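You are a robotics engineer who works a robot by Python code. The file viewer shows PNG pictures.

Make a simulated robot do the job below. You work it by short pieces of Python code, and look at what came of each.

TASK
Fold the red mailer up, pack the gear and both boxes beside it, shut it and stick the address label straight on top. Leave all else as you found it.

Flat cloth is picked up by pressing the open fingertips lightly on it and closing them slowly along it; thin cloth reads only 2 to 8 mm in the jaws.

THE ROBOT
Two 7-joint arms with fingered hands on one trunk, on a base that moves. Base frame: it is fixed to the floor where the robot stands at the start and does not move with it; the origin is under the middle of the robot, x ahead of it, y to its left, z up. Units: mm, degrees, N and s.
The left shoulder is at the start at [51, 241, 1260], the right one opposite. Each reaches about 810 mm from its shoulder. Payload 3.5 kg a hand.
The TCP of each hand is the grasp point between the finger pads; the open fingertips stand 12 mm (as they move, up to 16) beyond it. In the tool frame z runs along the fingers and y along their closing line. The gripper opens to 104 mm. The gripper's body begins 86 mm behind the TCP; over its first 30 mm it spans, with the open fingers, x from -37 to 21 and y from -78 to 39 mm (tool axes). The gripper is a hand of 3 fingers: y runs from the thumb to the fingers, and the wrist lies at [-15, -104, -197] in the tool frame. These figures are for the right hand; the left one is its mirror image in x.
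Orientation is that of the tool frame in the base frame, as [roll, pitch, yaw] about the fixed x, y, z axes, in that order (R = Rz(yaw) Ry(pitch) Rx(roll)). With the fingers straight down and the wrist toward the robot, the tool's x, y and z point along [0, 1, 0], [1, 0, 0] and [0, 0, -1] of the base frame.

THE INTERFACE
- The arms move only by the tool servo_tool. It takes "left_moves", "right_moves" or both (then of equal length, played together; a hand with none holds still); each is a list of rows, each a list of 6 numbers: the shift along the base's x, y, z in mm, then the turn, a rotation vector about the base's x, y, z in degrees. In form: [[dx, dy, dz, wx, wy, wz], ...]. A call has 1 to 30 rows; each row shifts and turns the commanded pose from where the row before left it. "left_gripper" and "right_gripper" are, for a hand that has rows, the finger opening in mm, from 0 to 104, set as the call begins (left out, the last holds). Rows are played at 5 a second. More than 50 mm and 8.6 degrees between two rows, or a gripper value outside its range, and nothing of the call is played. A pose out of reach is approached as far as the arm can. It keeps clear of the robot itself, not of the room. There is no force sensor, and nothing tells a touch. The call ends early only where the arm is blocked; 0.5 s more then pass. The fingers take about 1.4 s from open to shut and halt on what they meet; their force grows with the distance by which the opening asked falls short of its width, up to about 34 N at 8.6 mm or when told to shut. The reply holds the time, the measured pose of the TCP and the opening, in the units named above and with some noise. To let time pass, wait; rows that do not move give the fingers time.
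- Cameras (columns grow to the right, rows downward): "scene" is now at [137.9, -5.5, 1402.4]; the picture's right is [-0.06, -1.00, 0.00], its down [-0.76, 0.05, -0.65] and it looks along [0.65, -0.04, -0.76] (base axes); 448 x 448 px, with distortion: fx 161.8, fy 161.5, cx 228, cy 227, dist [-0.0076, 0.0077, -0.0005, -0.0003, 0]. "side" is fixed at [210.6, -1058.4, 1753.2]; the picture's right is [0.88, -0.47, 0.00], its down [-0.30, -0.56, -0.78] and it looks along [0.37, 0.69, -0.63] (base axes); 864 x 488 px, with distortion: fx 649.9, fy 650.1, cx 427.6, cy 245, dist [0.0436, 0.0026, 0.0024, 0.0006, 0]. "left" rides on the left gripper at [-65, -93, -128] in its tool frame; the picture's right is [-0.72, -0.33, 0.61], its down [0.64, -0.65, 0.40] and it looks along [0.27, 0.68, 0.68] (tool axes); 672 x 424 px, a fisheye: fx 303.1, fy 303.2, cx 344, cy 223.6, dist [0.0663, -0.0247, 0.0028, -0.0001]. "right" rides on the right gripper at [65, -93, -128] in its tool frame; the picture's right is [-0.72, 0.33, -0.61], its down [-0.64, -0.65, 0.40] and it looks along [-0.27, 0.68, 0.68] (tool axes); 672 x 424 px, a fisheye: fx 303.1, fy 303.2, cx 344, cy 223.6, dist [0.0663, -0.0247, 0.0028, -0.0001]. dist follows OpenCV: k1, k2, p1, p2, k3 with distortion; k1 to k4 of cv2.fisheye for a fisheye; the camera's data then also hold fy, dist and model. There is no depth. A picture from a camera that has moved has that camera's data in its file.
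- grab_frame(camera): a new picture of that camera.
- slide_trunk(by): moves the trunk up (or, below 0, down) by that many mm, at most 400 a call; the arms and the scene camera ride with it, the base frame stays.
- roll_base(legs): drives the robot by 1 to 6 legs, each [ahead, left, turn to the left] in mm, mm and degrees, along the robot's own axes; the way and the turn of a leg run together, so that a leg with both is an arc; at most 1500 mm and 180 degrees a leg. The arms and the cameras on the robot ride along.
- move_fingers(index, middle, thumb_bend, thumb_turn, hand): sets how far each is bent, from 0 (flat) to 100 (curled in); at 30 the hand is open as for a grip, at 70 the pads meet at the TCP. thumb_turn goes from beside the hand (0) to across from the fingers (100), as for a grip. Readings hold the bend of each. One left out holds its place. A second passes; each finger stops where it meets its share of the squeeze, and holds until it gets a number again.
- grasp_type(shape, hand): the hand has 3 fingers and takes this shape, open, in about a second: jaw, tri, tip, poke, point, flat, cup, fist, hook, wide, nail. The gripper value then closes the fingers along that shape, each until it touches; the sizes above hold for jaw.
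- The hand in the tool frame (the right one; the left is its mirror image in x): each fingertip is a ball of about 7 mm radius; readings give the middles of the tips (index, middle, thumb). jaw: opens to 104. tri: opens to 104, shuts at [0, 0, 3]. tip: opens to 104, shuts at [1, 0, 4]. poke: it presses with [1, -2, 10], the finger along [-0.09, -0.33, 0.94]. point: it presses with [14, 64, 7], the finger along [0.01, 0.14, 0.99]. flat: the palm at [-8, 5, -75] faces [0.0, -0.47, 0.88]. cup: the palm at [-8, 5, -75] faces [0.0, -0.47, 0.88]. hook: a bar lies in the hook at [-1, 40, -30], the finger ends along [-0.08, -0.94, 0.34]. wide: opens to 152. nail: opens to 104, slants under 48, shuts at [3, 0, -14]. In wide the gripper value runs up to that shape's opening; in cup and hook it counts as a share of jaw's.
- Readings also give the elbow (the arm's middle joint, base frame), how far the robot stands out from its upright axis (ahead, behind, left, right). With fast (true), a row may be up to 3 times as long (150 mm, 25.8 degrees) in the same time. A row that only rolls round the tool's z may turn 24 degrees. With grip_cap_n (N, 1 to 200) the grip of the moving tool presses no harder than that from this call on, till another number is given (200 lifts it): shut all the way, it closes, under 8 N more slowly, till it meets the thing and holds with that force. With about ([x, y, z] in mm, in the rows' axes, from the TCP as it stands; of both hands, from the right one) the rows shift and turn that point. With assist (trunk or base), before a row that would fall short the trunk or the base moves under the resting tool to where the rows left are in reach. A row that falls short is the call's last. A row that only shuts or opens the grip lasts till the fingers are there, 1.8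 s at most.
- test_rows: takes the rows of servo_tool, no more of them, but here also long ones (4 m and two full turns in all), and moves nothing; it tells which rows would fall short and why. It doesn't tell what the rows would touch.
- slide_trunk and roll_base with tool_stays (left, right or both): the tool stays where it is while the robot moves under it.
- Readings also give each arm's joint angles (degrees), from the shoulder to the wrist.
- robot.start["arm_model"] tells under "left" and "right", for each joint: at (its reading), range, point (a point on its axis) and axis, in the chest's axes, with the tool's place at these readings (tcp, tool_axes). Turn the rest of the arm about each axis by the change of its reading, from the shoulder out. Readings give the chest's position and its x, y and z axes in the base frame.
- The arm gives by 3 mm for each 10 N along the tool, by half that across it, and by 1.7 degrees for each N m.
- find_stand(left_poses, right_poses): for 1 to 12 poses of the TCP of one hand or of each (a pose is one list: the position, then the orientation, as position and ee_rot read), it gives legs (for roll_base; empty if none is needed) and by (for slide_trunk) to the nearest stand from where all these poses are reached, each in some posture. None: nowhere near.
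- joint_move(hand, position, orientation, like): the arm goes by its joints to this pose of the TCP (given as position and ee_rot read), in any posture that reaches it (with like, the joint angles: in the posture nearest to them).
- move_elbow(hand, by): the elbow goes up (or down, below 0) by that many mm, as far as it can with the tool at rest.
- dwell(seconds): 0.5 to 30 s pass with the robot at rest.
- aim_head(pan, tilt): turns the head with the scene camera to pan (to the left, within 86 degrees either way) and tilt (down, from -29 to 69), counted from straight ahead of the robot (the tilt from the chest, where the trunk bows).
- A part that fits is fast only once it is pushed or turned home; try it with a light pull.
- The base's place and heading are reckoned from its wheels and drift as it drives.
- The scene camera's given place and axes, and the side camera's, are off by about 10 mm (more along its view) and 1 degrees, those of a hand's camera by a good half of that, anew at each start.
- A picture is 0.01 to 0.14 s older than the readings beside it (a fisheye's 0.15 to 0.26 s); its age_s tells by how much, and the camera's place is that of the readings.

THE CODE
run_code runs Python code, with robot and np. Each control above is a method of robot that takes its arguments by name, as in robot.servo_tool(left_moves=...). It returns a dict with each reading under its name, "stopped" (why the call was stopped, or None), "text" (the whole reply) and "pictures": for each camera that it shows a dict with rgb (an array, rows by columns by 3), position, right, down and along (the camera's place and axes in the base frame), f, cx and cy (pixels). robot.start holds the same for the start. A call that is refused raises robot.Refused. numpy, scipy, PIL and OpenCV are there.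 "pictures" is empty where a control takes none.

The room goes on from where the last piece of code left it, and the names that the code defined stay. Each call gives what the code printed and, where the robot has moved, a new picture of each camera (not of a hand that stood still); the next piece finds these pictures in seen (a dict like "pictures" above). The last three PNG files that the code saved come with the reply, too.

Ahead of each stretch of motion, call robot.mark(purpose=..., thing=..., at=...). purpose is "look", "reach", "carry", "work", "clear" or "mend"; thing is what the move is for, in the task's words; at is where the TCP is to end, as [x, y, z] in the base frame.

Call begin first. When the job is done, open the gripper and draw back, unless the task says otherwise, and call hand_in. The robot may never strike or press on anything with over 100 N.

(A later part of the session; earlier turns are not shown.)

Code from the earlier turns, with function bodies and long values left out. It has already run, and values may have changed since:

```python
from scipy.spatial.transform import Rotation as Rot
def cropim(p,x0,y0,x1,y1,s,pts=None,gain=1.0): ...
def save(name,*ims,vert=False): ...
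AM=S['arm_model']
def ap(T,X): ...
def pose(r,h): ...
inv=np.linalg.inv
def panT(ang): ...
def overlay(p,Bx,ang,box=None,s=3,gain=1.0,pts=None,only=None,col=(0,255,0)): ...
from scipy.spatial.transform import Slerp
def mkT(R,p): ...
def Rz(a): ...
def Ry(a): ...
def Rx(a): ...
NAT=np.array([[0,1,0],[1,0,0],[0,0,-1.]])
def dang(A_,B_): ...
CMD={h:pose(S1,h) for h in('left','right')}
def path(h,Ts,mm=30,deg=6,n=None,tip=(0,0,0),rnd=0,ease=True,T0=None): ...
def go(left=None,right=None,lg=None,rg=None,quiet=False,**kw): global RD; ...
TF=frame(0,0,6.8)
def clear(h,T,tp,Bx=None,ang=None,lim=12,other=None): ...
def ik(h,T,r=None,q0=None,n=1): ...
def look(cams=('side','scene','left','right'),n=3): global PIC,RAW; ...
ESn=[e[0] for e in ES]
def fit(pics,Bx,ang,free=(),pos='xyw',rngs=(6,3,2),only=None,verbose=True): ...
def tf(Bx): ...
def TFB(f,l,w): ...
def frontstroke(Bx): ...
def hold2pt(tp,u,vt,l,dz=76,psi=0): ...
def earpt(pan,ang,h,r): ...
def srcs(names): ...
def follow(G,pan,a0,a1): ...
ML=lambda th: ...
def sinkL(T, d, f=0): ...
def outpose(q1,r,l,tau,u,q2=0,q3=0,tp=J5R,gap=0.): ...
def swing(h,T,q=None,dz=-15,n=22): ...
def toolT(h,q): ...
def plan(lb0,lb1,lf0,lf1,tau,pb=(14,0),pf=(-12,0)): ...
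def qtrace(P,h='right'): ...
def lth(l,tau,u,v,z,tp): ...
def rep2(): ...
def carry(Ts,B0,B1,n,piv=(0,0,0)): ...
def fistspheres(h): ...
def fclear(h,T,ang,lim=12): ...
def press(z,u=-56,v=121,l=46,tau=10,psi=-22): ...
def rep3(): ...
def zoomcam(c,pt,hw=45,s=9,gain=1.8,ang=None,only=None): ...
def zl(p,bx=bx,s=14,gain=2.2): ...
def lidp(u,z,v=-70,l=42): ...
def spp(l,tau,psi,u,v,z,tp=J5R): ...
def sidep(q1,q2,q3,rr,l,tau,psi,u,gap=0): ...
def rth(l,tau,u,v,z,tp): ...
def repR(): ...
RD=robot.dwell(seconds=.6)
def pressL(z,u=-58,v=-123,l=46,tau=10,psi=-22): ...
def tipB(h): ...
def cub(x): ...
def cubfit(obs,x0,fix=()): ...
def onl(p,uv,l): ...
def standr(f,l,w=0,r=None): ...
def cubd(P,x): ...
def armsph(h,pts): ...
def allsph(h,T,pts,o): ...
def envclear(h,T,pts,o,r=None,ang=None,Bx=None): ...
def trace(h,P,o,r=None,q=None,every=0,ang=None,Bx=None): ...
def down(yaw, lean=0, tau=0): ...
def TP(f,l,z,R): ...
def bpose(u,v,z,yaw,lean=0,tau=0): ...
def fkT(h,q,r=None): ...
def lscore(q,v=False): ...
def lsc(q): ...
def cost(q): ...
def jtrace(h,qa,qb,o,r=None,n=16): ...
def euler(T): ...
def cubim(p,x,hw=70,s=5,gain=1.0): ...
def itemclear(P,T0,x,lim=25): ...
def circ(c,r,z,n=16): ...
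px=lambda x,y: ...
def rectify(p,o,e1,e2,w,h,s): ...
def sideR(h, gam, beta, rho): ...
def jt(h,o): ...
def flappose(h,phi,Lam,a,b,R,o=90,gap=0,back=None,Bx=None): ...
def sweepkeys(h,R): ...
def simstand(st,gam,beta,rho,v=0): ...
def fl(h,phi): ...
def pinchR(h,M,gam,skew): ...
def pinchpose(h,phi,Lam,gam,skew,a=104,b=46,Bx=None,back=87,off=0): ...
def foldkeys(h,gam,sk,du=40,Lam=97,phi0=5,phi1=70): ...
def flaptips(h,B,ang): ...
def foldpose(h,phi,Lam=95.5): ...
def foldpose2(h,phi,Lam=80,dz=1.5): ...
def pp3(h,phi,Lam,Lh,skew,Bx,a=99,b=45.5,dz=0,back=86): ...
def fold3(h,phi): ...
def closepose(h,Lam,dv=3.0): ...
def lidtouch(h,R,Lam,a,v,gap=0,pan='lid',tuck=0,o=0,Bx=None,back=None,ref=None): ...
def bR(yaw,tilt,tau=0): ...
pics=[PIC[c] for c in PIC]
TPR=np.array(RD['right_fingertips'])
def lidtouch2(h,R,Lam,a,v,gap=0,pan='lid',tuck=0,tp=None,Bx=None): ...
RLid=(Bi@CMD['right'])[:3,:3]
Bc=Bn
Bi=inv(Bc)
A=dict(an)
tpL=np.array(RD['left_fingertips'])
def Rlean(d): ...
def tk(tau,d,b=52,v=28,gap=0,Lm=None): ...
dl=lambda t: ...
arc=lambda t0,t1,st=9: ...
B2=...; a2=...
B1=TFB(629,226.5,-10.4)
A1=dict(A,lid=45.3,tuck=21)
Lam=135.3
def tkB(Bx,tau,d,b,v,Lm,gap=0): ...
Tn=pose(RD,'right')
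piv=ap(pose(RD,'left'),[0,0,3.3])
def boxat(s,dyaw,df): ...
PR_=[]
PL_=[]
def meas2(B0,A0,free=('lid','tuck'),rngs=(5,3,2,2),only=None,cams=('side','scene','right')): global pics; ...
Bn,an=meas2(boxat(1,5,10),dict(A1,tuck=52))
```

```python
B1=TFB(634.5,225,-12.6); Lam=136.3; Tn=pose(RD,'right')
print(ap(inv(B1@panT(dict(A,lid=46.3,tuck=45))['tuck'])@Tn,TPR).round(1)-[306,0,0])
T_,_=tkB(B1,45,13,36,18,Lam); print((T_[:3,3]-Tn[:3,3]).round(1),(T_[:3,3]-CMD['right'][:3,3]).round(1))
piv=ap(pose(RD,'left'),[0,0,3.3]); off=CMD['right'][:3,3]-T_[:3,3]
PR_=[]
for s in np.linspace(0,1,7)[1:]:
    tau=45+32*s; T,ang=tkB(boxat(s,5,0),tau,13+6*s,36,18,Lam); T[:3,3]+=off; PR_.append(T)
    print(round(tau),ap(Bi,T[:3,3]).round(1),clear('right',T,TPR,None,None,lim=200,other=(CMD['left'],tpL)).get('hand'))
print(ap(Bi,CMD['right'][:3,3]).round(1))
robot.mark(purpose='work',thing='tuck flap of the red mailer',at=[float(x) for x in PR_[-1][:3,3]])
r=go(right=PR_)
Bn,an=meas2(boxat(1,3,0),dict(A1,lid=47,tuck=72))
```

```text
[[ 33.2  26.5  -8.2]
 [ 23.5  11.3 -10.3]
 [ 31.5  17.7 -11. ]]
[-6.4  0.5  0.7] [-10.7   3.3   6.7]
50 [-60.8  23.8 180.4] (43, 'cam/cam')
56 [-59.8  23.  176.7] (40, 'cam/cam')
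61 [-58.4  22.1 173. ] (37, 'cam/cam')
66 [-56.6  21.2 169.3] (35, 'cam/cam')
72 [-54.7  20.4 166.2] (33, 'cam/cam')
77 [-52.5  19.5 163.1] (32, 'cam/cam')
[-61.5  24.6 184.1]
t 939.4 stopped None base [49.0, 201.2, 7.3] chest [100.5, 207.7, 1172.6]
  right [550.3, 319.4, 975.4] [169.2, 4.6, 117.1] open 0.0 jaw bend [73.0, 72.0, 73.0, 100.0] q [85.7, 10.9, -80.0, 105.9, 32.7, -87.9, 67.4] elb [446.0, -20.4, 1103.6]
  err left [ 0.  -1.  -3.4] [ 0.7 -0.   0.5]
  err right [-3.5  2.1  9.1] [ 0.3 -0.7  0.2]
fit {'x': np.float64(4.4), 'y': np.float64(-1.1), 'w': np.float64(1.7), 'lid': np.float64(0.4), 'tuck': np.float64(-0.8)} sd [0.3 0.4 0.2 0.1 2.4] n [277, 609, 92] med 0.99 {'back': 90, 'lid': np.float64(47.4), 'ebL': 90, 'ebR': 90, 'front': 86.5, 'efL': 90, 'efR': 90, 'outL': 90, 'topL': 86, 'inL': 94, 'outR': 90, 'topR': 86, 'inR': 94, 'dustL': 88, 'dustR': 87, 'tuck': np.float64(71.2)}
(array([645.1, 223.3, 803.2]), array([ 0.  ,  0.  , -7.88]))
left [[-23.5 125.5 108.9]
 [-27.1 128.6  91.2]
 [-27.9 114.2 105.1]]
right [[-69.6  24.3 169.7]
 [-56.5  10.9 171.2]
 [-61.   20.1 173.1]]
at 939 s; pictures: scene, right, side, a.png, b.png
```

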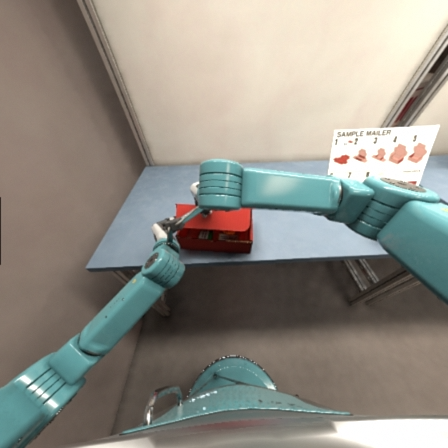

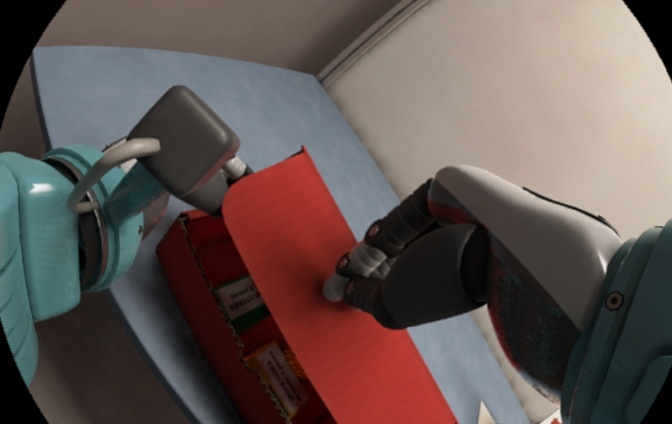

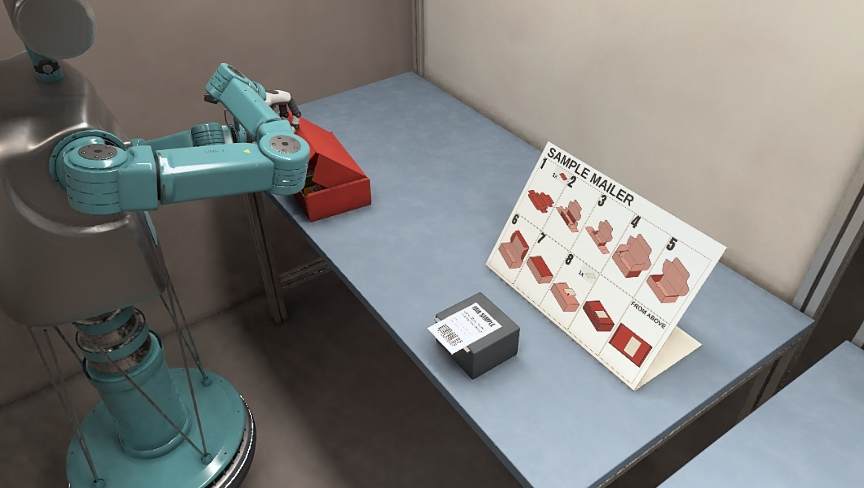

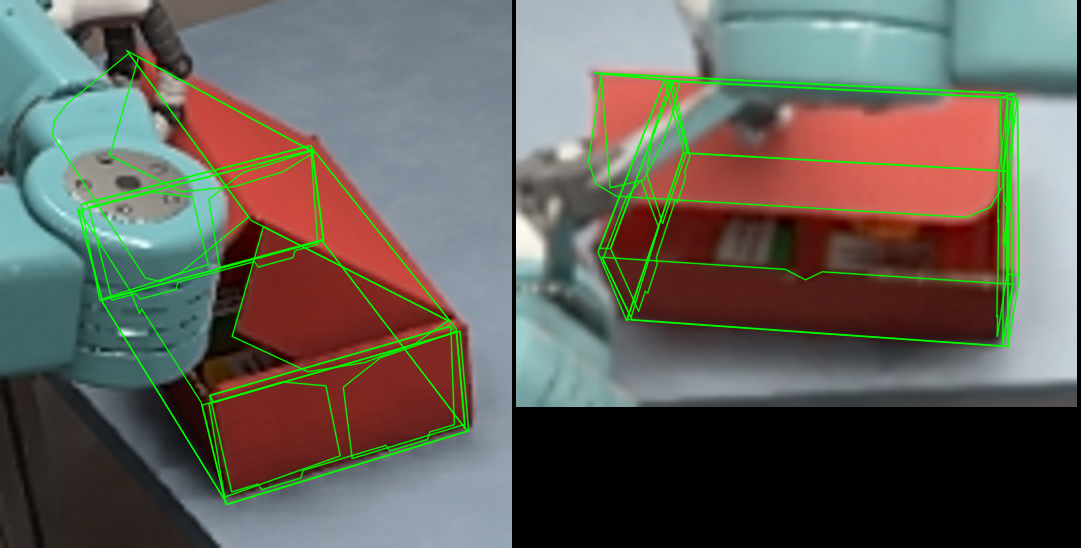

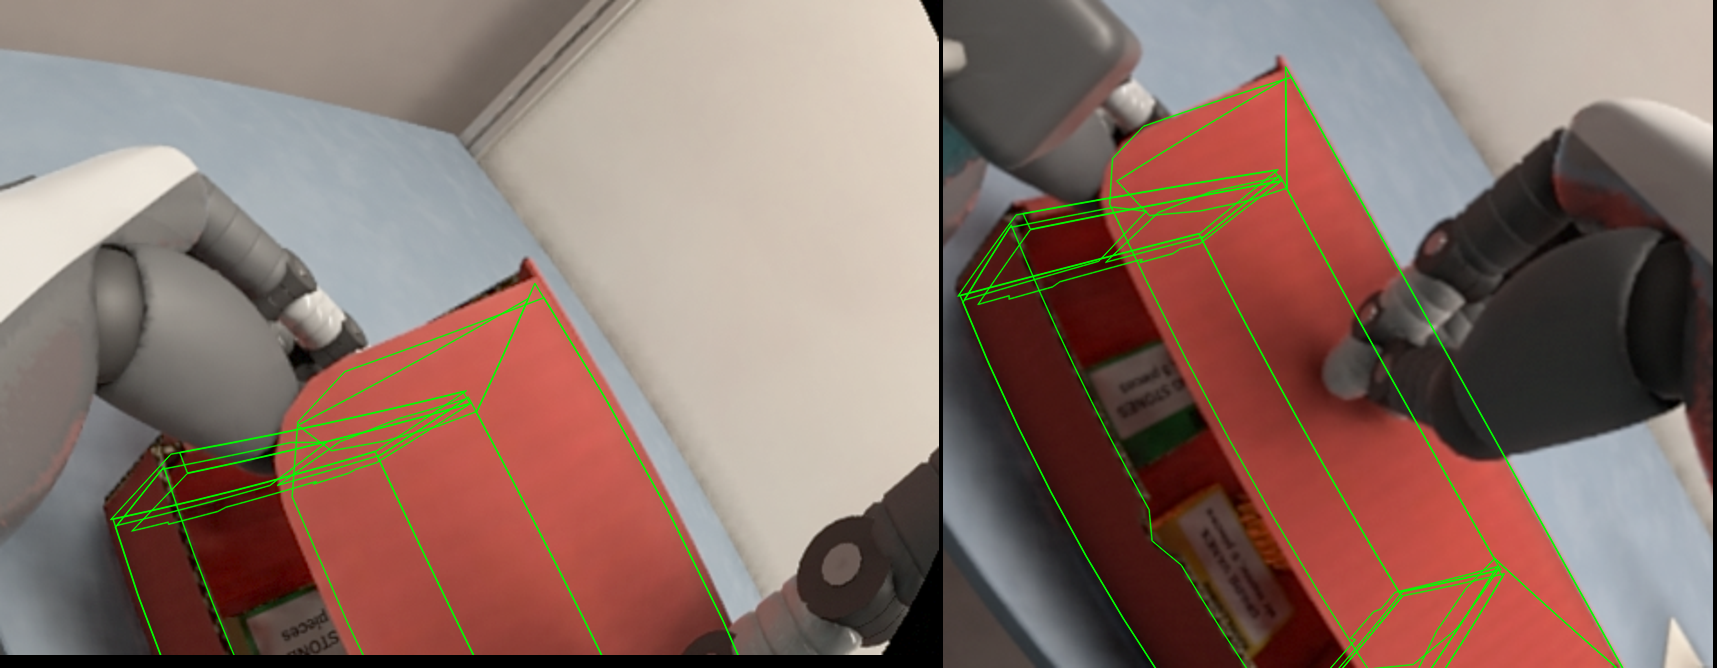

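```python
B1=TFB(644,224,-7.2); Lam=136.0
W=[]
for tau,d,b,v in ((66,17,36,19),(56,14,43,21),(46,12,47,22)):
    W.append(tkB(B1,tau,d,b,v,Lam)[0])
P1=path('right',W,mm=9,deg=3,rnd=3)
print([ap(Bi,T[:3,3]).round().tolist() for T in P1],ap(Bi,pose(RD,'right')[:3,3]).round())
robot.mark(purpose='work',thing='tuck flap of the red mailer',at=[float(x) for x in P1[-1][:3,3]])
r=go(right=P1)
Bn,an=meas2(B1,dict(A1,lid=45,tuck=50))
Bn2,an2=fit([PIC['side']],Bn,an,free=('lid',),pos='xyw',rngs=(3,2,1.5),only=('outR','back','lid','dustR','topR')); print(tf(Bn2))
```

```text
[[-55.0, 20.0, 166.0], [-60.0, 21.0, 172.0], [-65.0, 23.0, 177.0], [-70.0, 24.0, 181.0], [-74.0, 26.0, 187.0], [-75.0, 26.0, 191.0]] [-56.  22. 172.]
t 941.0 stopped None base [49.0, 201.3, 7.3] chest [101.2, 207.9, 1173.0]
  right [529.2, 322.8, 992.9] [176.3, 1.6, 117.8] open 0.0 jaw bend [73.0, 71.0, 73.0, 100.0] q [87.8, 9.3, -75.7, 104.3, 43.2, -91.2, 66.2] elb [448.1, -10.9, 1120.5]
  err left [ 0.4 -0.1  1.1] [0.6 0.1 0.6]
  err right [-1.5 -0.1 -0.8] [ 0.  -0.   0.1]
fit {'x': np.float64(-0.9), 'y': np.float64(2.2), 'w': np.float64(-2.9), 'lid': np.float64(-1.7), 'tuck': np.float64(13.0)} sd [0.3 0.4 0.2 0.1 1.6] n [305, 495, 69] med 0.72 {'back': 90, 'lid': np.float64(43.3), 'ebL': 90, 'ebR': 90, 'front': 86.5, 'efL': 90, 'efR': 90, 'outL': 90, 'topL': 86, 'inL': 94, 'outR': 90, 'topR': 86, 'inR': 94, 'dustL': 88, 'dustR': 87, 'tuck': np.float64(63.0)}
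(array([643.4, 226.3, 803.2]), array([  0.  ,   0.  , -10.08]))
left [[-24.2 124.7 116.3]
 [-28.3 126.1 100.7]
 [-28.  113.4 114.7]]
right [[-89.9  21.1 187.9]
 [-76.2   8.6 186.8]
 [-79.6  16.  191.2]]
fit {'x': np.float64(0.7), 'y': np.float64(2.8), 'w': np.float64(0.2), 'lid': np.float64(0.1)} sd [0.4 1.  0.3 0.5] n [133] med 0.13 {'back': 90, 'lid': np.float64(43.4), 'ebL': 90, 'ebR': 90, 'front': 86.5, 'efL': 90, 'efR': 90, 'outL': 90, 'topL': 86, 'inL': 94, 'outR': 90, 'topR': 86, 'inR': 94, 'dustL': 88, 'dustR': 87, 'tuck': np.float64(63.0)}
(array([644.6, 228.9, 803.2]), array([ 0.  ,  0.  , -9.91]))
at 941 s; pictures: scene, right, side, a.png, b.png
```

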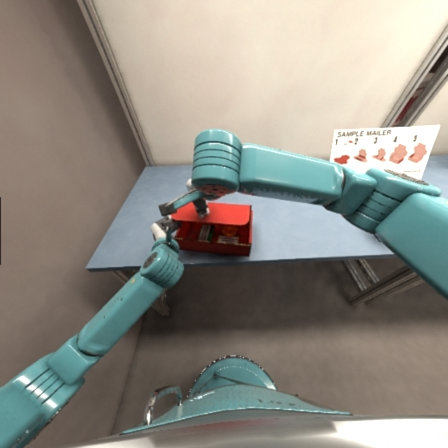

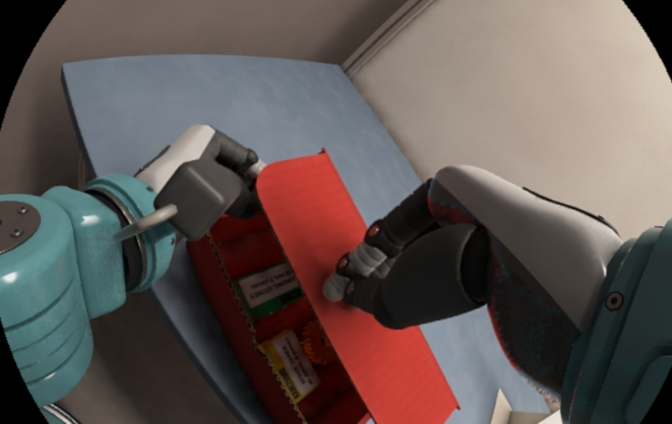

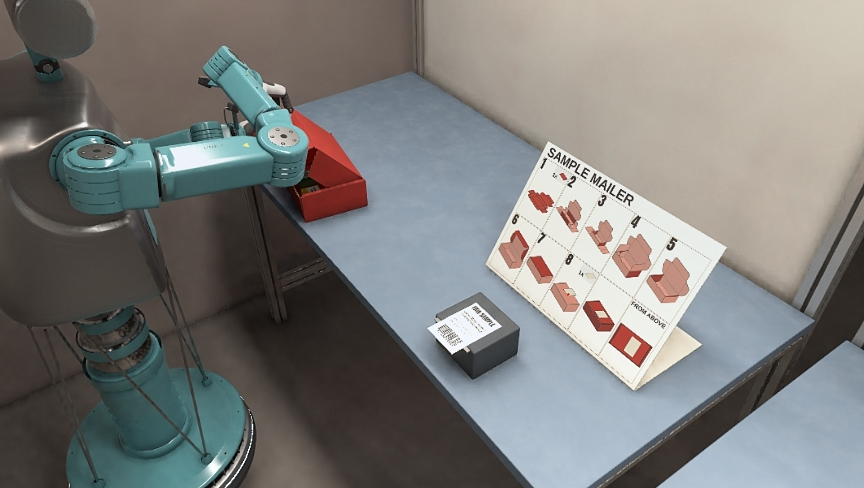

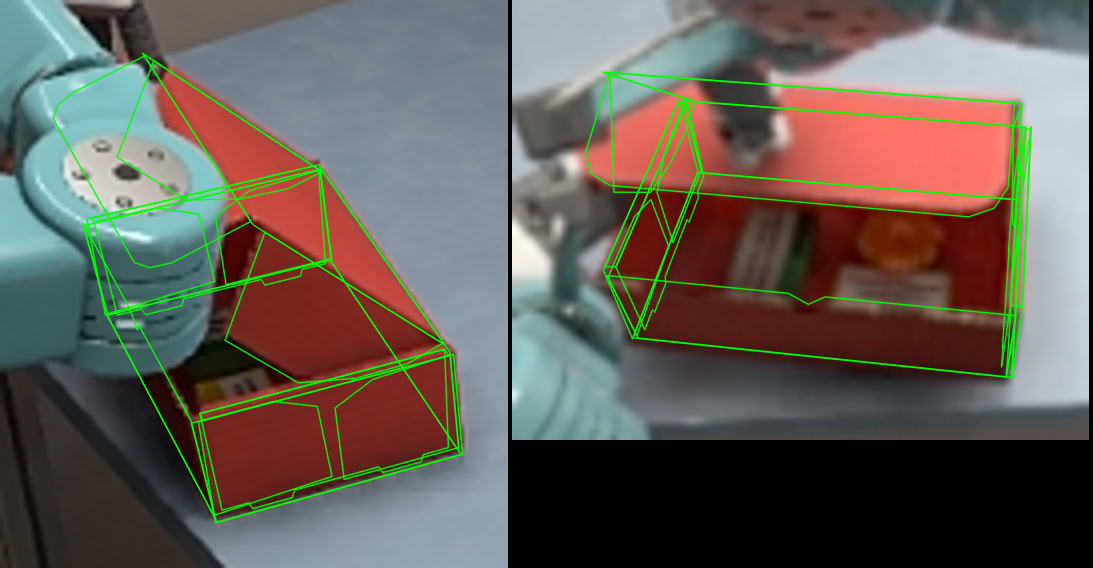

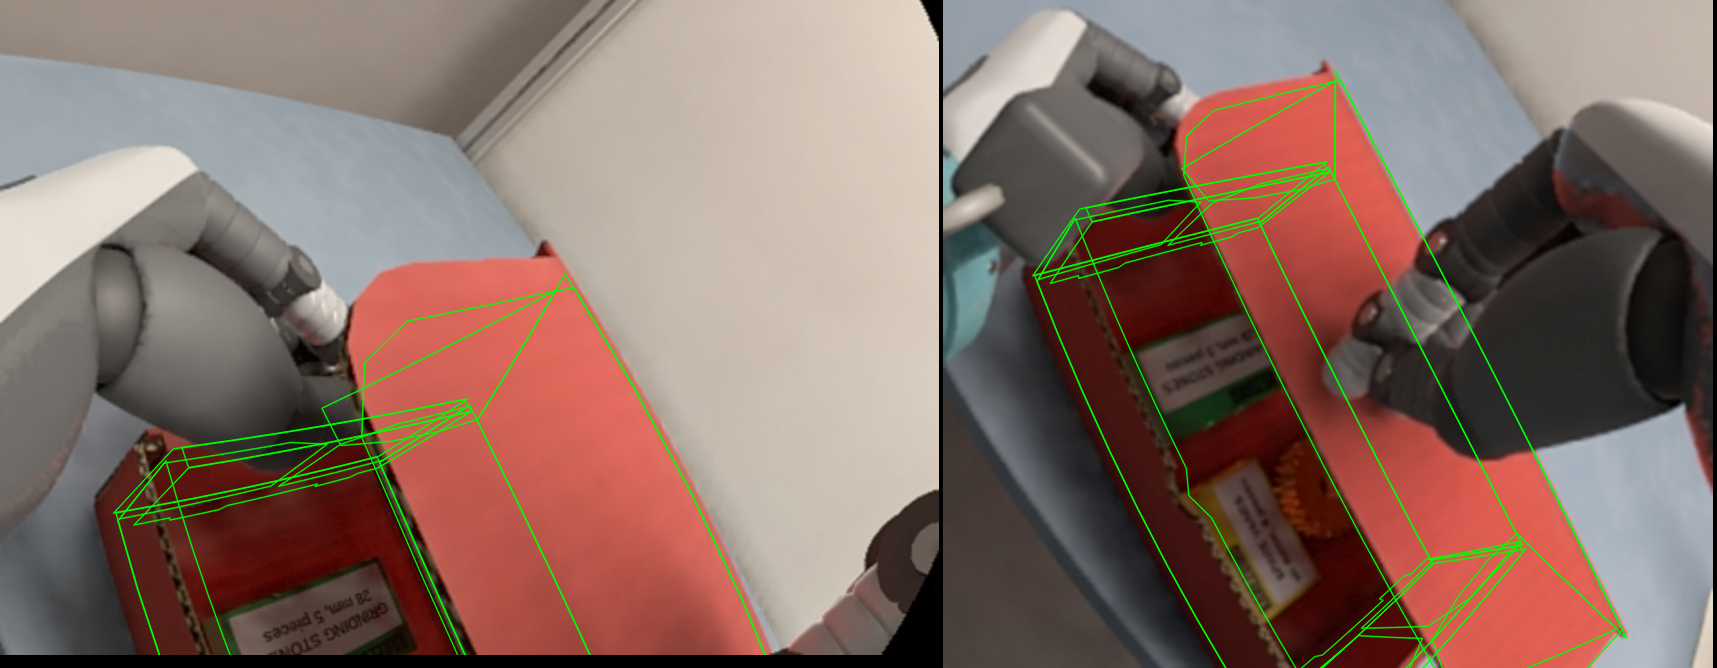

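```python
Bold=Bc; RLidB=Bi[:3,:3]@RLid
Bc=TFB(642,227,-10); Bi=inv(Bc); A=dict(A,lid=43.3,tuck=54); Lam=133.3
TPL=np.array(TPR)*[-1,1,1]; TPR2=np.array(RD['right_fingertips']); print(TPR2)
Rnow=CMD['right'][:3,:3]; print((Bi[:3,:3]@Rnow).round(2),(Bi[:3,:3]@CMD['left'][:3,:3]).round(2))
def rp(tau,th,d,b,v,gap=0,Bx=None,yaw=0):
    Bx=Bc if Bx is None else Bx
    R=Bx[:3,:3]@Ry(-d)@Rz(yaw)@Bi[:3,:3]@Rnow
    return lidtouch2('right',R,180-th,b,v,gap=gap,pan='tuck',tuck=tau,tp=TPR2,Bx=Bx)
print(ap(inv(Bc@panT(A)['tuck'])@pose(RD,'right'),TPR2).round(1)-[306,0,0])
q=RD['right_joint angles']
for tau,th,d,b in ((54,46,0,52),(58,40,4,50),(75,40,14,48),(90,40,24,46),(108,40,34,44),(108,30,42,44),(106,20,48,42)):
    T,ang=rp(tau,th,d,b,14); q,e,pts=ik('right',T,r=RD,q0=q)
    print(tau,th,d,ap(Bi,T[:3,3]).round(),q.round(),round(e,1),'wr',ap(inv(TF),pts[5]).round(),clear('right',T,TPR2,Bc,ang,lim=8))
qL=RD['left_joint angles']; RL0=CMD['left'][:3,:3]; lo,hi=np.array(AM['left']['range']).T; res=[]
Rs=[rp(54,46,0,52,14)[0],rp(90,40,24,46,14)[0],rp(106,20,48,42,14)[0]]
for tl in (10,25,40,55):
  for ln in (0,15,30,45):
    for ro in range(-180,180,30):
        R=Bc[:3,:3]@Rx(-tl)@Ry(-ln)@Rz(ro)@NAT
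        T,ang=lidtouch2('left',R,134,45,20,tuck=54,tp=TPL)
        c=clear('left',T,TPL,Bc,ang,lim=4,other=(Rs[0],TPR2))
        if set(c)-{'lid'} or c.get('lid',(0,))[0]<-1: continue
        q,e,pts=ik('left',T,r=RD,q0=qL)
        if e>0.5: continue
        hc=clear('left',T,TPL,None,None,lim=300,other=(Rs[0],TPR2))['hand']
        res.append((round(dang(T,CMD['left'])),tl,ln,ro,q.round().tolist(),round(np.minimum(q-lo,hi-q).min()),c,hc,ap(inv(TF),pts[3]).round().tolist()))
for x in sorted(res,key=lambda x:x[0])[:25]: print(x)
```

```text
[[  6.4  -3.1   1.4]
 [-11.3   2.1   3.4]
 [ -3.3   3.3  -1.2]]
[[-0.51  0.86  0.07]
 [ 0.86  0.51  0.01]
 [-0.03  0.06 -1.  ]] [[-0.31  0.23  0.92]
 [-0.13  0.95 -0.28]
 [-0.94 -0.21 -0.27]]
[[ 59.8  20.7 -11.5]
 [ 46.4   8.2  -8.6]
 [ 49.2  15.7 -13.5]]
54 46 0 [-84.  16. 188.] [ 88.   8. -76. 105.  42. -93.  69.] 0.0 wr [ 454.  212. 1182.] {'tuck': (0, 'middle3')}
58 40 4 [-93.  16. 168.] [ 86.   8. -80. 108.  36. -94.  73.] 0.0 wr [ 432.  217. 1155.] {'tuck': (0, 'middle3')}
75 40 14 [-88.  16. 154.] [ 85.   8. -87. 111.  24. -95.  76.] 0.0 wr [ 408.  223. 1119.] {'tuck': (0, 'middle3')}
90 40 24 [-81.  16. 144.] [ 85.   6. -95. 111.  13. -97.  79.] 0.0 wr [ 389.  228. 1083.] {'tuck': (0, 'middle3')}
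108 40 34 [-70.  16. 136.] [  85.    5. -102.  109.    2.  -99.   82.] 0.0 wr [ 379.  231. 1043.] {'tuck': (0, 'middle3')}
108 30 42 [-79.  16. 109.] [  82.    1. -111.  106.   -9. -103.   86.] 0.0 wr [358. 235. 990.] {'tuck': (0, 'middle3')}
106 20 48 [-84.  16.  84.] [  78.   -2. -117.  101.  -16. -105.   89.] 0.0 wr [346. 238. 944.] {'front': (-1, 'index3'), 'tuck': (0, 'middle3')}
(56, 55, 15, 60, [55.0, 6.0, -25.0, 78.0, 34.0, -85.0, 94.0], 29, {'lid': (0, 'middle3')}, (6, 'wrist/index1'), [379.0, 457.0, 981.0])
(58, 10, 15, 90, [70.0, -16.0, -33.0, 52.0, -9.0, -108.0, 110.0], 7, {'lid': (0, 'middle3')}, (8, 'flange/middle1'), [404.0, 339.0, 1052.0])
(70, 40, 0, 60, [67.0, -2.0, -26.0, 61.0, 26.0, -96.0, 79.0], 19, {'lid': (0, 'middle3')}, (19, 'wrist/palm'), [412.0, 415.0, 1033.0])
(71, 55, 0, 60, [65.0, -0.0, -18.0, 59.0, 36.0, -93.0, 76.0], 22, {'lid': (0, 'middle3')}, (45, 'wrist/index1'), [407.0, 428.0, 1023.0])
(72, 25, 0, 90, [90.0, -20.0, -15.0, 14.0, 0.0, -96.0, 98.0], 3, {'lid': (0, 'middle3')}, (38, 'flange/middle1'), [425.0, 329.0, 1151.0])
(73, 55, 0, 30, [56.0, 7.0, -21.0, 70.0, 49.0, -76.0, 52.0], 30, {'lid': (0, 'middle3')}, (40, 'cam/middle1'), [381.0, 466.0, 986.0])
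(75, 40, 0, 30, [60.0, 8.0, -31.0, 74.0, 40.0, -80.0, 58.0], 31, {'lid': (0, 'middle3')}, (13, 'wrist/index1'), [392.0, 467.0, 1002.0])
(75, 40, 0, 90, [84.0, -13.0, -12.0, 25.0, 12.0, -100.0, 94.0], 10, {'lid': (-1, 'middle2')}, (50, 'wrist/middle1'), [432.0, 363.0, 1119.0])
(140, 25, 0, -60, [82.0, 14.0, -71.0, 37.0, -53.0, 64.0, 114.0], 35, {'lid': (0, 'index3')}, (57, 'cam/index1'), [430.0, 486.0, 1091.0])
(148, 10, 15, -60, [59.0, 8.0, -26.0, 70.0, 62.0, -72.0, -51.0], 31, {'lid': (0, 'index3')}, (21, 'cam/index1'), [389.0, 469.0, 997.0])
(149, 10, 0, -60, [70.0, -1.0, -16.0, 46.0, 55.0, -85.0, -55.0], 22, {'lid': (0, 'index3')}, (23, 'cam/index1'), [420.0, 424.0, 1048.0])
(164, 25, 15, -90, [81.0, 11.0, -66.0, 30.0, -52.0, 73.0, 77.0], 28, {'lid': (0, 'index3')}, (47, 'palm/middle1'), [432.0, 471.0, 1090.0])
(174, 10, 15, -90, [87.0, 14.0, -77.0, 42.0, -59.0, 66.0, 89.0], 37, {'lid': (0, 'index3')}, (41, 'palm/middle1'), [436.0, 482.0, 1113.0])
(176, 10, 30, -90, [83.0, 26.0, -78.0, 67.0, -65.0, 46.0, 91.0], 49, {'lid': (0, 'index3')}, (25, 'palm/middle1'), [415.0, 543.0, 1095.0])
at 941 s; pictures: none, as the robot has not moved
```

```python
RLb=Rx(-50)@Rz(50)@NAT
def lp(th,a,v,gap=0,Bx=None,tau=54):
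    Bx=Bc if Bx is None else Bx
    return lidtouch2('left',Bx[:3,:3]@RLb,180-th,a,v,gap=gap,tuck=tau,tp=TPL,Bx=Bx)
for th in (47,40,30,20,10,0):
    T,ang=lp(th,45,20); print(th,ap(Bi,T[:3,3]).round(),clear('left',T,TPL,Bc,ang,lim=14),ik('left',T,r=RD,q0=[62,2,-20,62,38,-88,68])[0].round())
T0=CMD['left']; z0=T0[:3,2]; print((Bi[:3,:3]@z0).round(2))
def shB(T,d): return mkT(T[:3,:3],T[:3,3]+Bc[:3,:3]@np.array(d,float))
dirb=Bold[:3,:3].T@Bc[:3,:3]
W1=[shB(T0,(-22,0,2)),shB(T0,(-44,2,3)),shB(T0,(-50,34,5))]
P1=path('left',W1,mm=16,rnd=5)
tp22=jt('left',22)
for T in P1: print(ap(Bi@T,tp22).round().tolist(),clear('left',T,tp22,Bc,A,lim=10,other=(CMD['right'],TPR2)),clear('left',T,tp22,None,None,lim=300,other=(CMD['right'],TPR2))['hand'])
Tg=lp(47,45,20,gap=10)[0]
def mixR(Ta,Tb,f): return Slerp([0,1],Rot.from_matrix([Ta[:3,:3],Tb[:3,:3]]))(f).as_matrix()
def BP(R,p): return mkT(R,ap(Bc,np.array(p,float)))
W2=[BP(mixR(T0,Tg,.2),(-35,172,125)),BP(mixR(T0,Tg,.6),(45,160,140)),BP(mixR(T0,Tg,.95),(72,90,135)),BP(Tg[:3,:3],(68,35,126)),Tg]
P2=path('left',W2,mm=32,deg=7,rnd=25,T0=P1[-1])
for T in P2: print(ap(Bi,T[:3,3]).round(),clear('left',T,TPL,Bc,A,lim=16),clear('left',T,TPL,None,None,lim=300,other=(CMD['right'],TPR2))['hand'])
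trace('left',P1+P2,10,every=4)
```

```text
47 [ 60.  20. 120.] {'lid': (0, 'middle3')} [ 62.   2. -21.  65.  36. -89.  70.]
40 [ 55.  20. 118.] {'lid': (0, 'middle3')} [ 61.   2. -21.  67.  36. -90.  71.]
30 [ 48.  20. 112.] {'lid': (0, 'middle3')} [ 59.   3. -21.  70.  36. -90.  71.]
20 [ 42.  20. 106.] {'lid': (0, 'middle3')} [ 58.   3. -22.  72.  35. -90.  71.]
10 [37. 20. 98.] {'lid': (-1, 'middle2')} [ 56.   4. -22.  73.  35. -90.  72.]
0 [34. 20. 89.] {'lid': (-2, 'middle2')} [ 55.   4. -22.  73.  35. -89.  71.]
[ 0.92 -0.28 -0.27]
[[-28.0, 138.0, 111.0], [-33.0, 136.0, 94.0], [-40.0, 103.0, 113.0]] {'dustL': (4, 'thumb3')} (47, 'cam/thumb1')
[[-43.0, 138.0, 112.0], [-48.0, 136.0, 96.0], [-54.0, 103.0, 114.0]] {'dustL': (5, 'thumb3')} (53, 'cam/cam')
[[-58.0, 140.0, 112.0], [-62.0, 137.0, 96.0], [-69.0, 104.0, 115.0]] {} (50, 'cam/cam')
[[-66.0, 150.0, 113.0], [-70.0, 148.0, 97.0], [-77.0, 115.0, 116.0]] {} (55, 'cam/cam')
[[-68.0, 165.0, 114.0], [-73.0, 163.0, 98.0], [-79.0, 129.0, 117.0]] {} (63, 'cam/cam')
[[-70.0, 172.0, 115.0], [-74.0, 170.0, 99.0], [-81.0, 137.0, 117.0]] {} (68, 'cam/cam')
[-66. 160. 117.] {} (72, 'cam/cam')
[-46. 167. 122.] {} (86, 'cam/cam')
[-26. 170. 127.] {} (82, 'cam/palm')
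[ -7. 168. 130.] {} (79, 'cam/index1')
[ 12. 165. 134.] {} (80, 'cam/index1')
[ 31. 161. 137.] {} (87, 'cam/index1')
[ 45. 152. 139.] {} (92, 'cam/index1')
[ 54. 136. 138.] {} (94, 'cam/index1')
[ 62. 117. 137.] {'lid': (13, 'middle3'), 'dustL': (13, 'middle3')} (92, 'wrist/index1')
[ 68.  95. 135.] {} (86, 'wrist/index1')
[ 70.  65. 131.] {'lid': (15, 'middle3')} (69, 'wrist/index1')
[ 68.  36. 127.] {'lid': (11, 'middle3')} (47, 'wrist/index1')
[ 68.  20. 127.] {'lid': (10, 'middle3')} (35, 'wrist/index1')
0 elb [223. 536. 896.] wr [411. 344. 973.] q [ 21.  23. -40. 119. -32. -72. 149.] 0.0 (-1, 'thumb3', 'dustL') (621, 'thumb3')
4 elb [190. 573. 904.] wr [376. 377. 977.] q [ 15.  30. -37. 127. -31. -72. 150.] 0.0 (21, 'thumb3', 'dustL') (664, 'thumb3')
8 elb [249. 617. 953.] wr [ 448.  436. 1028.] q [ 30.  40. -34. 121.   5. -67. 135.] 0.0 (29, 'thumb2', 'dustL') (663, 'thumb3')
12 elb [ 342.  596. 1009.] wr [ 575.  463. 1091.] q [ 55.  35. -39.  93.  45. -67. 101.] 0.0 (24, 'thumb3', 'lid') (624, 'thumb3')
16 elb [ 412.  508. 1053.] wr [ 663.  399. 1113.] q [ 72.  17. -44.  63.  59. -78.  77.] 0.0 (16, 'middle3', 'lid') (537, 'index3')
18 elb [ 417.  484. 1052.] wr [ 660.  356. 1111.] q [ 72.  13. -46.  62.  58. -78.  80.] 0.0 (11, 'middle3', 'lid') (496, 'index3')
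left 19 ikerr 0.0 margin [ 80.  36. 101.  16. 105.  37.  21.] |q6|min 65.0 maxstep 14.0 q [ 72.  13. -46.  62.  58. -78.  80.] {'box': (-1, 'thumb3', 'dustL', 0)}
at 941 s; pictures: none, as the robot has not moved
```

```python
robot.mark(purpose='clear',thing='left dust flap of the red mailer',at=[float(x) for x in P1[-1][:3,3]])
TRn=shB(CMD['right'],(2.5,0,-4))
r=go(left=[CMD['left']],right=[TRn],lg=22,quiet=True)
r=go(left=P1)
Bn,an=meas2(Bc,dict(A,lid=43.5,tuck=56))
Bn2,an2=fit([PIC['side']],Bn,an,free=('lid',),pos='xyw',rngs=(3,2,1.5),only=('outR','back','lid','dustR','topR')); print(tf(Bn2))
```

```text
t 943.7 stopped None base [46.4, 197.1, 7.5] chest [100.7, 207.9, 1172.9]
  left [540.2, 459.7, 918.0] [-141.6, 70.1, -159.9] open 21.4 jaw bend [61.0, 61.0, 62.0, 100.0] q [13.8, 31.0, -35.5, 128.2, -29.8, -71.5, 149.8] elb [118.5, 593.6, 907.1]
  err left [-0.4 -1.2  1. ] [-0.  0. -0.]
  err right [-0.8  0.3  2.8] [ 0.1 -0.1 -0.2]
fit {'x': np.float64(-4.0), 'y': np.float64(1.4), 'w': np.float64(0.5), 'lid': np.float64(-1.8), 'tuck': np.float64(6.4)} sd [0.2 0.3 0.1 0.1 1.8] n [280, 491, 146] med 0.72 {'back': 90, 'lid': np.float64(41.7), 'ebL': 90, 'ebR': 90, 'front': 86.5, 'efL': 90, 'efR': 90, 'outL': 90, 'topL': 86, 'inL': 94, 'outR': 90, 'topR': 86, 'inR': 94, 'dustL': 88, 'dustR': 87, 'tuck': np.float64(62.4)}
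(array([638.3, 229. , 803.2]), array([ 0.  ,  0.  , -9.49]))
left [[-63.6 170.6 115.5]
 [-69.9 167.6  99.1]
 [-75.4 135.1 118.2]]
right [[-80.9  20.5 187.5]
 [-67.4   7.8 186.4]
 [-70.8  15.8 189.6]]
fit {'x': np.float64(6.3), 'y': np.float64(0.9), 'w': np.float64(-0.4), 'lid': np.float64(2.2)} sd [0.4 1.  0.3 0.4] n [134] med 0.13 {'back': 90, 'lid': np.float64(43.9), 'ebL': 90, 'ebR': 90, 'front': 86.5, 'efL': 90, 'efR': 90, 'outL': 90, 'topL': 86, 'inL': 94, 'outR': 90, 'topR': 86, 'inR': 94, 'dustL': 88, 'dustR': 87, 'tuck': np.float64(62.4)}
(array([644.7, 228.8, 803.2]), array([ 0.  ,  0.  , -9.84]))
at 944 s; pictures: scene, left, side, a.png, b.png
```

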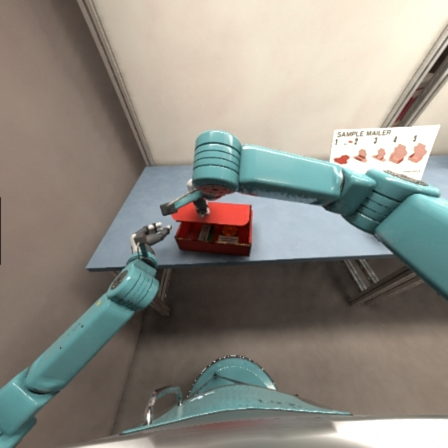

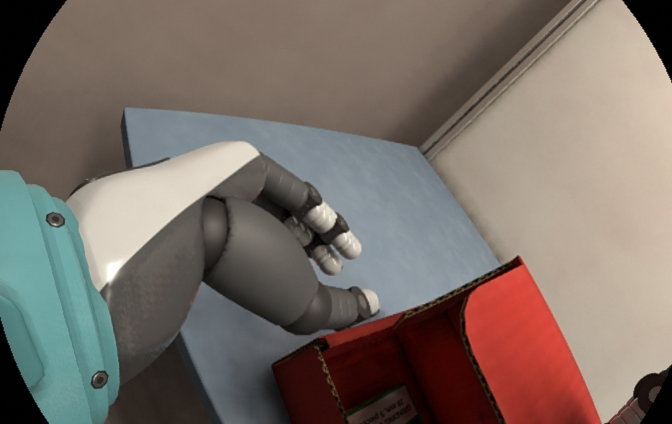

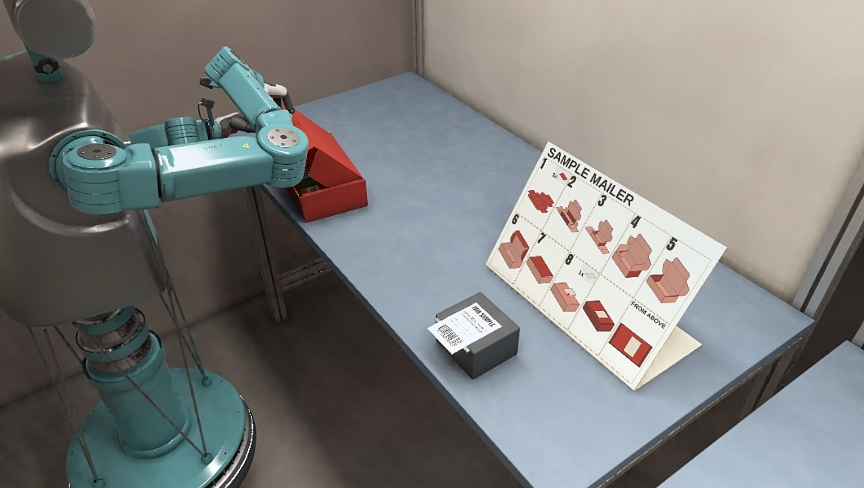

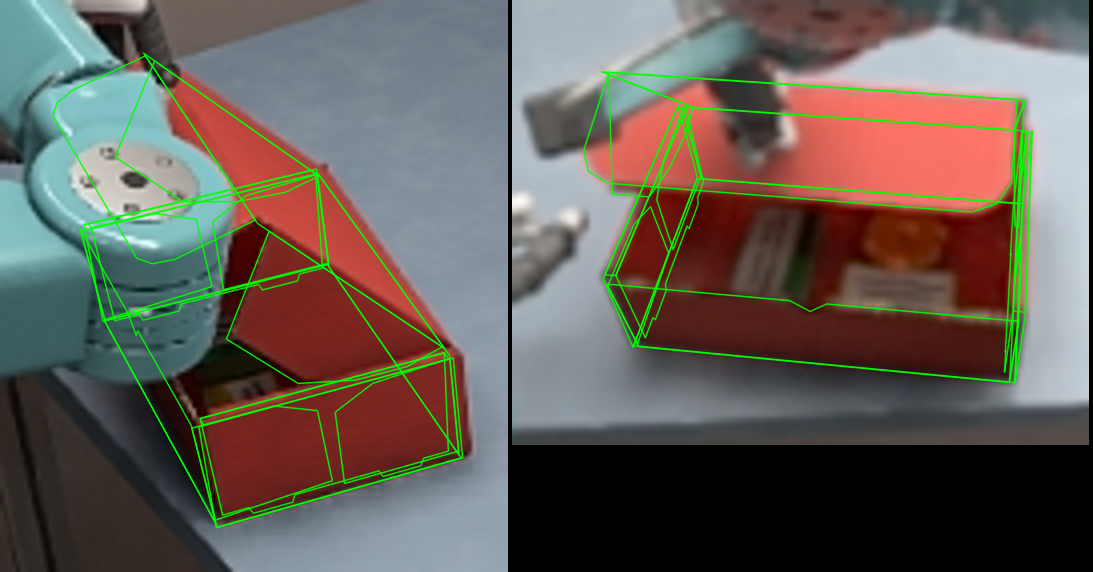

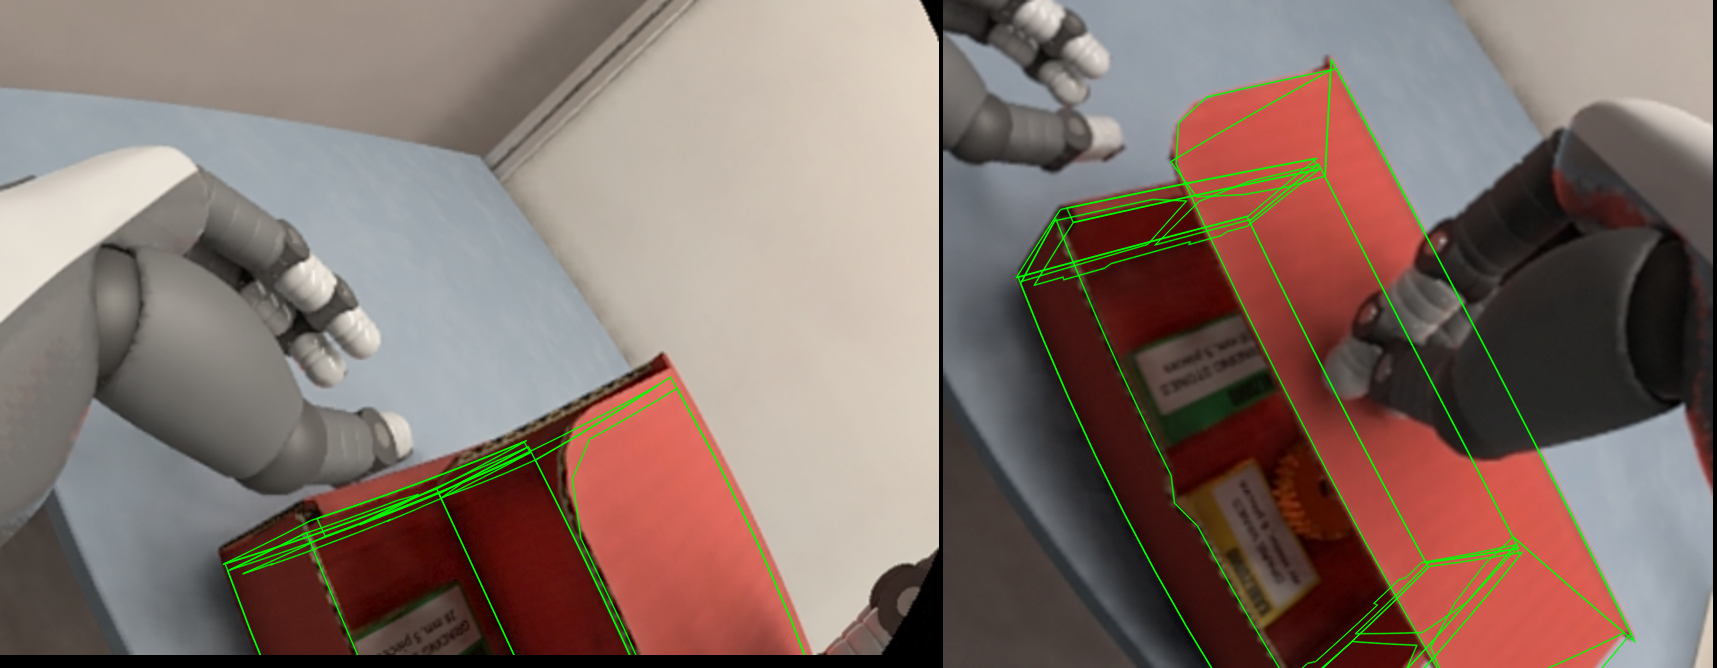

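```python
save('a.png',cropim(PIC['left'],300,240,560,424,6,gain=1.8))
print(RD['text'][:1200])
```

```text
clock: 943.7
left_position: [540.2, 459.7, 918.0]
left_ee_rot: [-141.6, 70.1, -159.9]
left_opening: 21.4
left_shape: jaw
left_bend: [61.0, 61.0, 62.0, 100.0]
left_fingertips: [[-6.1, 18.5, 4.2], [11.7, 17.7, 3.7], [-0.3, -18.5, 2.8]]
left_joint angles: [13.8, 31.0, -35.5, 128.2, -29.8, -71.5, 149.8]
left_elbow: [118.5, 593.6, 907.1]
right_position: [532.4, 323.0, 992.5]
right_ee_rot: [176.2, 1.6, 117.5]
right_opening: 0.0
right_shape: jaw
right_bend: [73.0, 71.0, 73.0, 100.0]
right_fingertips: [[6.4, -3.1, 1.4], [-11.3, 2.1, 3.4], [-2.8, 3.4, 0.0]]
right_joint angles: [87.6, 9.4, -75.8, 103.7, 43.0, -90.6, 65.8]
right_elbow: [447.8, -13.5, 1117.2]
left joints allow a turn about the tool's z of: [230.0, -110.0]
trunk travel left (down, up): [-266.0, 488.0]
robot x, y, heading: [46.4, 197.1, 7.5]
stands out: [548.0, 240.0, 455.0, 320.0]
chest position: [100.7, 207.9, 1172.9]
chest axes: [[0.9796, 0.1274, -0.1557], [-0.129, 0.9916, -0.0001], [0.1544, 0.0201, 0.9878]]
head pan, tilt: [-3.6, 49.2]
at 944 s; pictures: a.png
```

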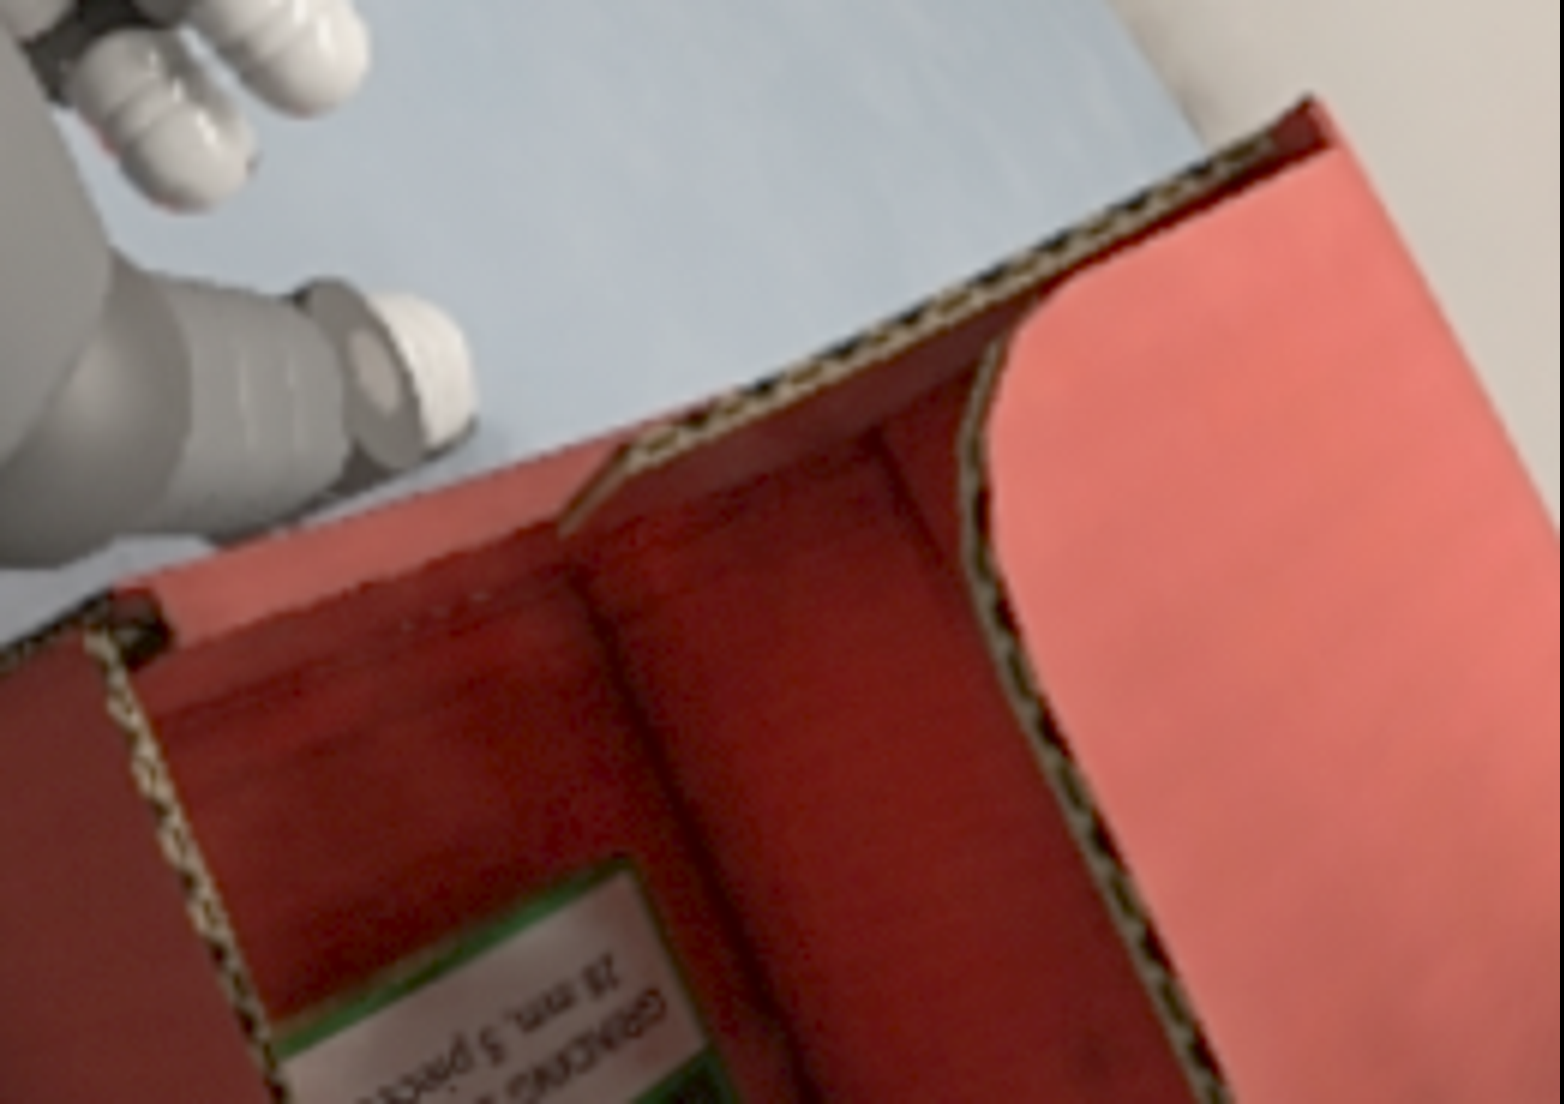

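```python
Bc=TFB(641,228,-9.8); Bi=inv(Bc); A=dict(A,lid=43.5,tuck=56)
Tg=lp(46.5,45,18,gap=3)[0]; Tg10=lp(46.5,45,18,gap=12)[0]; T0=CMD['left']
W2=[BP(mixR(T0,Tg,.2),(-35,174,125)),BP(mixR(T0,Tg,.6),(45,164,141)),BP(mixR(T0,Tg,.95),(74,92,137)),BP(Tg[:3,:3],(70,38,128)),Tg]
P2=path('left',W2,mm=32,deg=7,rnd=25)
print([(clear('left',T,TPL,Bc,A,lim=10),clear('left',T,TPL,None,None,lim=300,other=(CMD['right'],TPR2))['hand'][0]) for T in P2])
trace('left',P2,0)
robot.mark(purpose='reach',thing='lid of the red mailer',at=[float(x) for x in P2[-1][:3,3]])
r=go(left=P2,lg=0)
Bn,an=meas2(Bc,A,cams=('side','scene','right','left'))
Bn2,an2=fit([PIC['side']],Bn,an,free=('lid',),pos='xyw',rngs=(3,2,1.5),only=('outR','back','lid','dustR','topR')); print(tf(Bn2))
print(RD['left_fingertips'])
```

```text
[({}, 70), ({}, 85), ({}, 86), ({}, 83), ({}, 85), ({}, 92), ({}, 97), ({}, 97), ({}, 95), ({}, 88), ({}, 68), ({'lid': (9, 'middle3')}, 43), ({'lid': (3, 'middle3')}, 28)]
left 13 ikerr 0.0 margin [ 83.  36. 101.  17. 105.  37.  25.] |q6|min 65.0 maxstep 14.0 q [ 70.  13. -46.  65.  57. -78.  81.] {'box': (3, 'middle3', 'lid', 12)}
t 946.7 stopped None base [46.4, 197.1, 7.5] chest [101.0, 207.9, 1172.6]
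  left [670.8, 315.5, 927.0] [-137.6, 29.7, 145.7] open 0.0 jaw bend [70.0, 72.0, 72.0, 100.0] q [71.4, 14.7, -48.5, 66.2, 59.0, -77.0, 82.8] elb [351.4, 538.8, 1049.1]
  err left [-1.6 -2.   1.5] [-0.1 -0.2  0. ]
  err right [-0.6  0.2  2.8] [ 0.1 -0.1 -0.2]
fit {'x': np.float64(-2.4), 'y': np.float64(0.8), 'w': np.float64(0.6), 'lid': np.float64(-1.6), 'tuck': np.float64(6.4)} sd [0.2 0.3 0.1 0.1 1.8] n [281, 489, 147, 35] med 0.76 {'back': 90, 'lid': np.float64(41.9), 'ebL': 90, 'ebR': 90, 'front': 86.5, 'efL': 90, 'efR': 90, 'outL': 90, 'topL': 86, 'inL': 94, 'outR': 90, 'topR': 86, 'inR': 94, 'dustL': 88, 'dustR': 87, 'tuck': np.float64(62.4)}
(array([638.7, 229.2, 803.2]), array([ 0.  ,  0.  , -9.23]))
left [[ 69.   10.  122.7]
 [ 57.3  16.4 116.8]
 [ 61.3  13.7 124.1]]
right [[-81.1  20.6 187.5]
 [-67.6   7.8 186.4]
 [-71.   15.8 189.6]]
fit {'x': np.float64(5.7), 'y': np.float64(0.6), 'w': np.float64(-0.4), 'lid': np.float64(2.0)} sd [0.4 1.  0.4 0.5] n [126] med 0.18 {'back': 90, 'lid': np.float64(43.9), 'ebL': 90, 'ebR': 90, 'front': 86.5, 'efL': 90, 'efR': 90, 'outL': 90, 'topL': 86, 'inL': 94, 'outR': 90, 'topR': 86, 'inR': 94, 'dustL': 88, 'dustR': 87, 'tuck': np.float64(62.4)}
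(array([644.4, 228.8, 803.2]), array([ 0. ,  0. , -9.6]))
[[-6.1, 2.4, 4.3], [8.4, 0.8, 3.7], [0.5, -2.0, 0.9]]
at 947 s; pictures: scene, left, side, a.png, b.png
```

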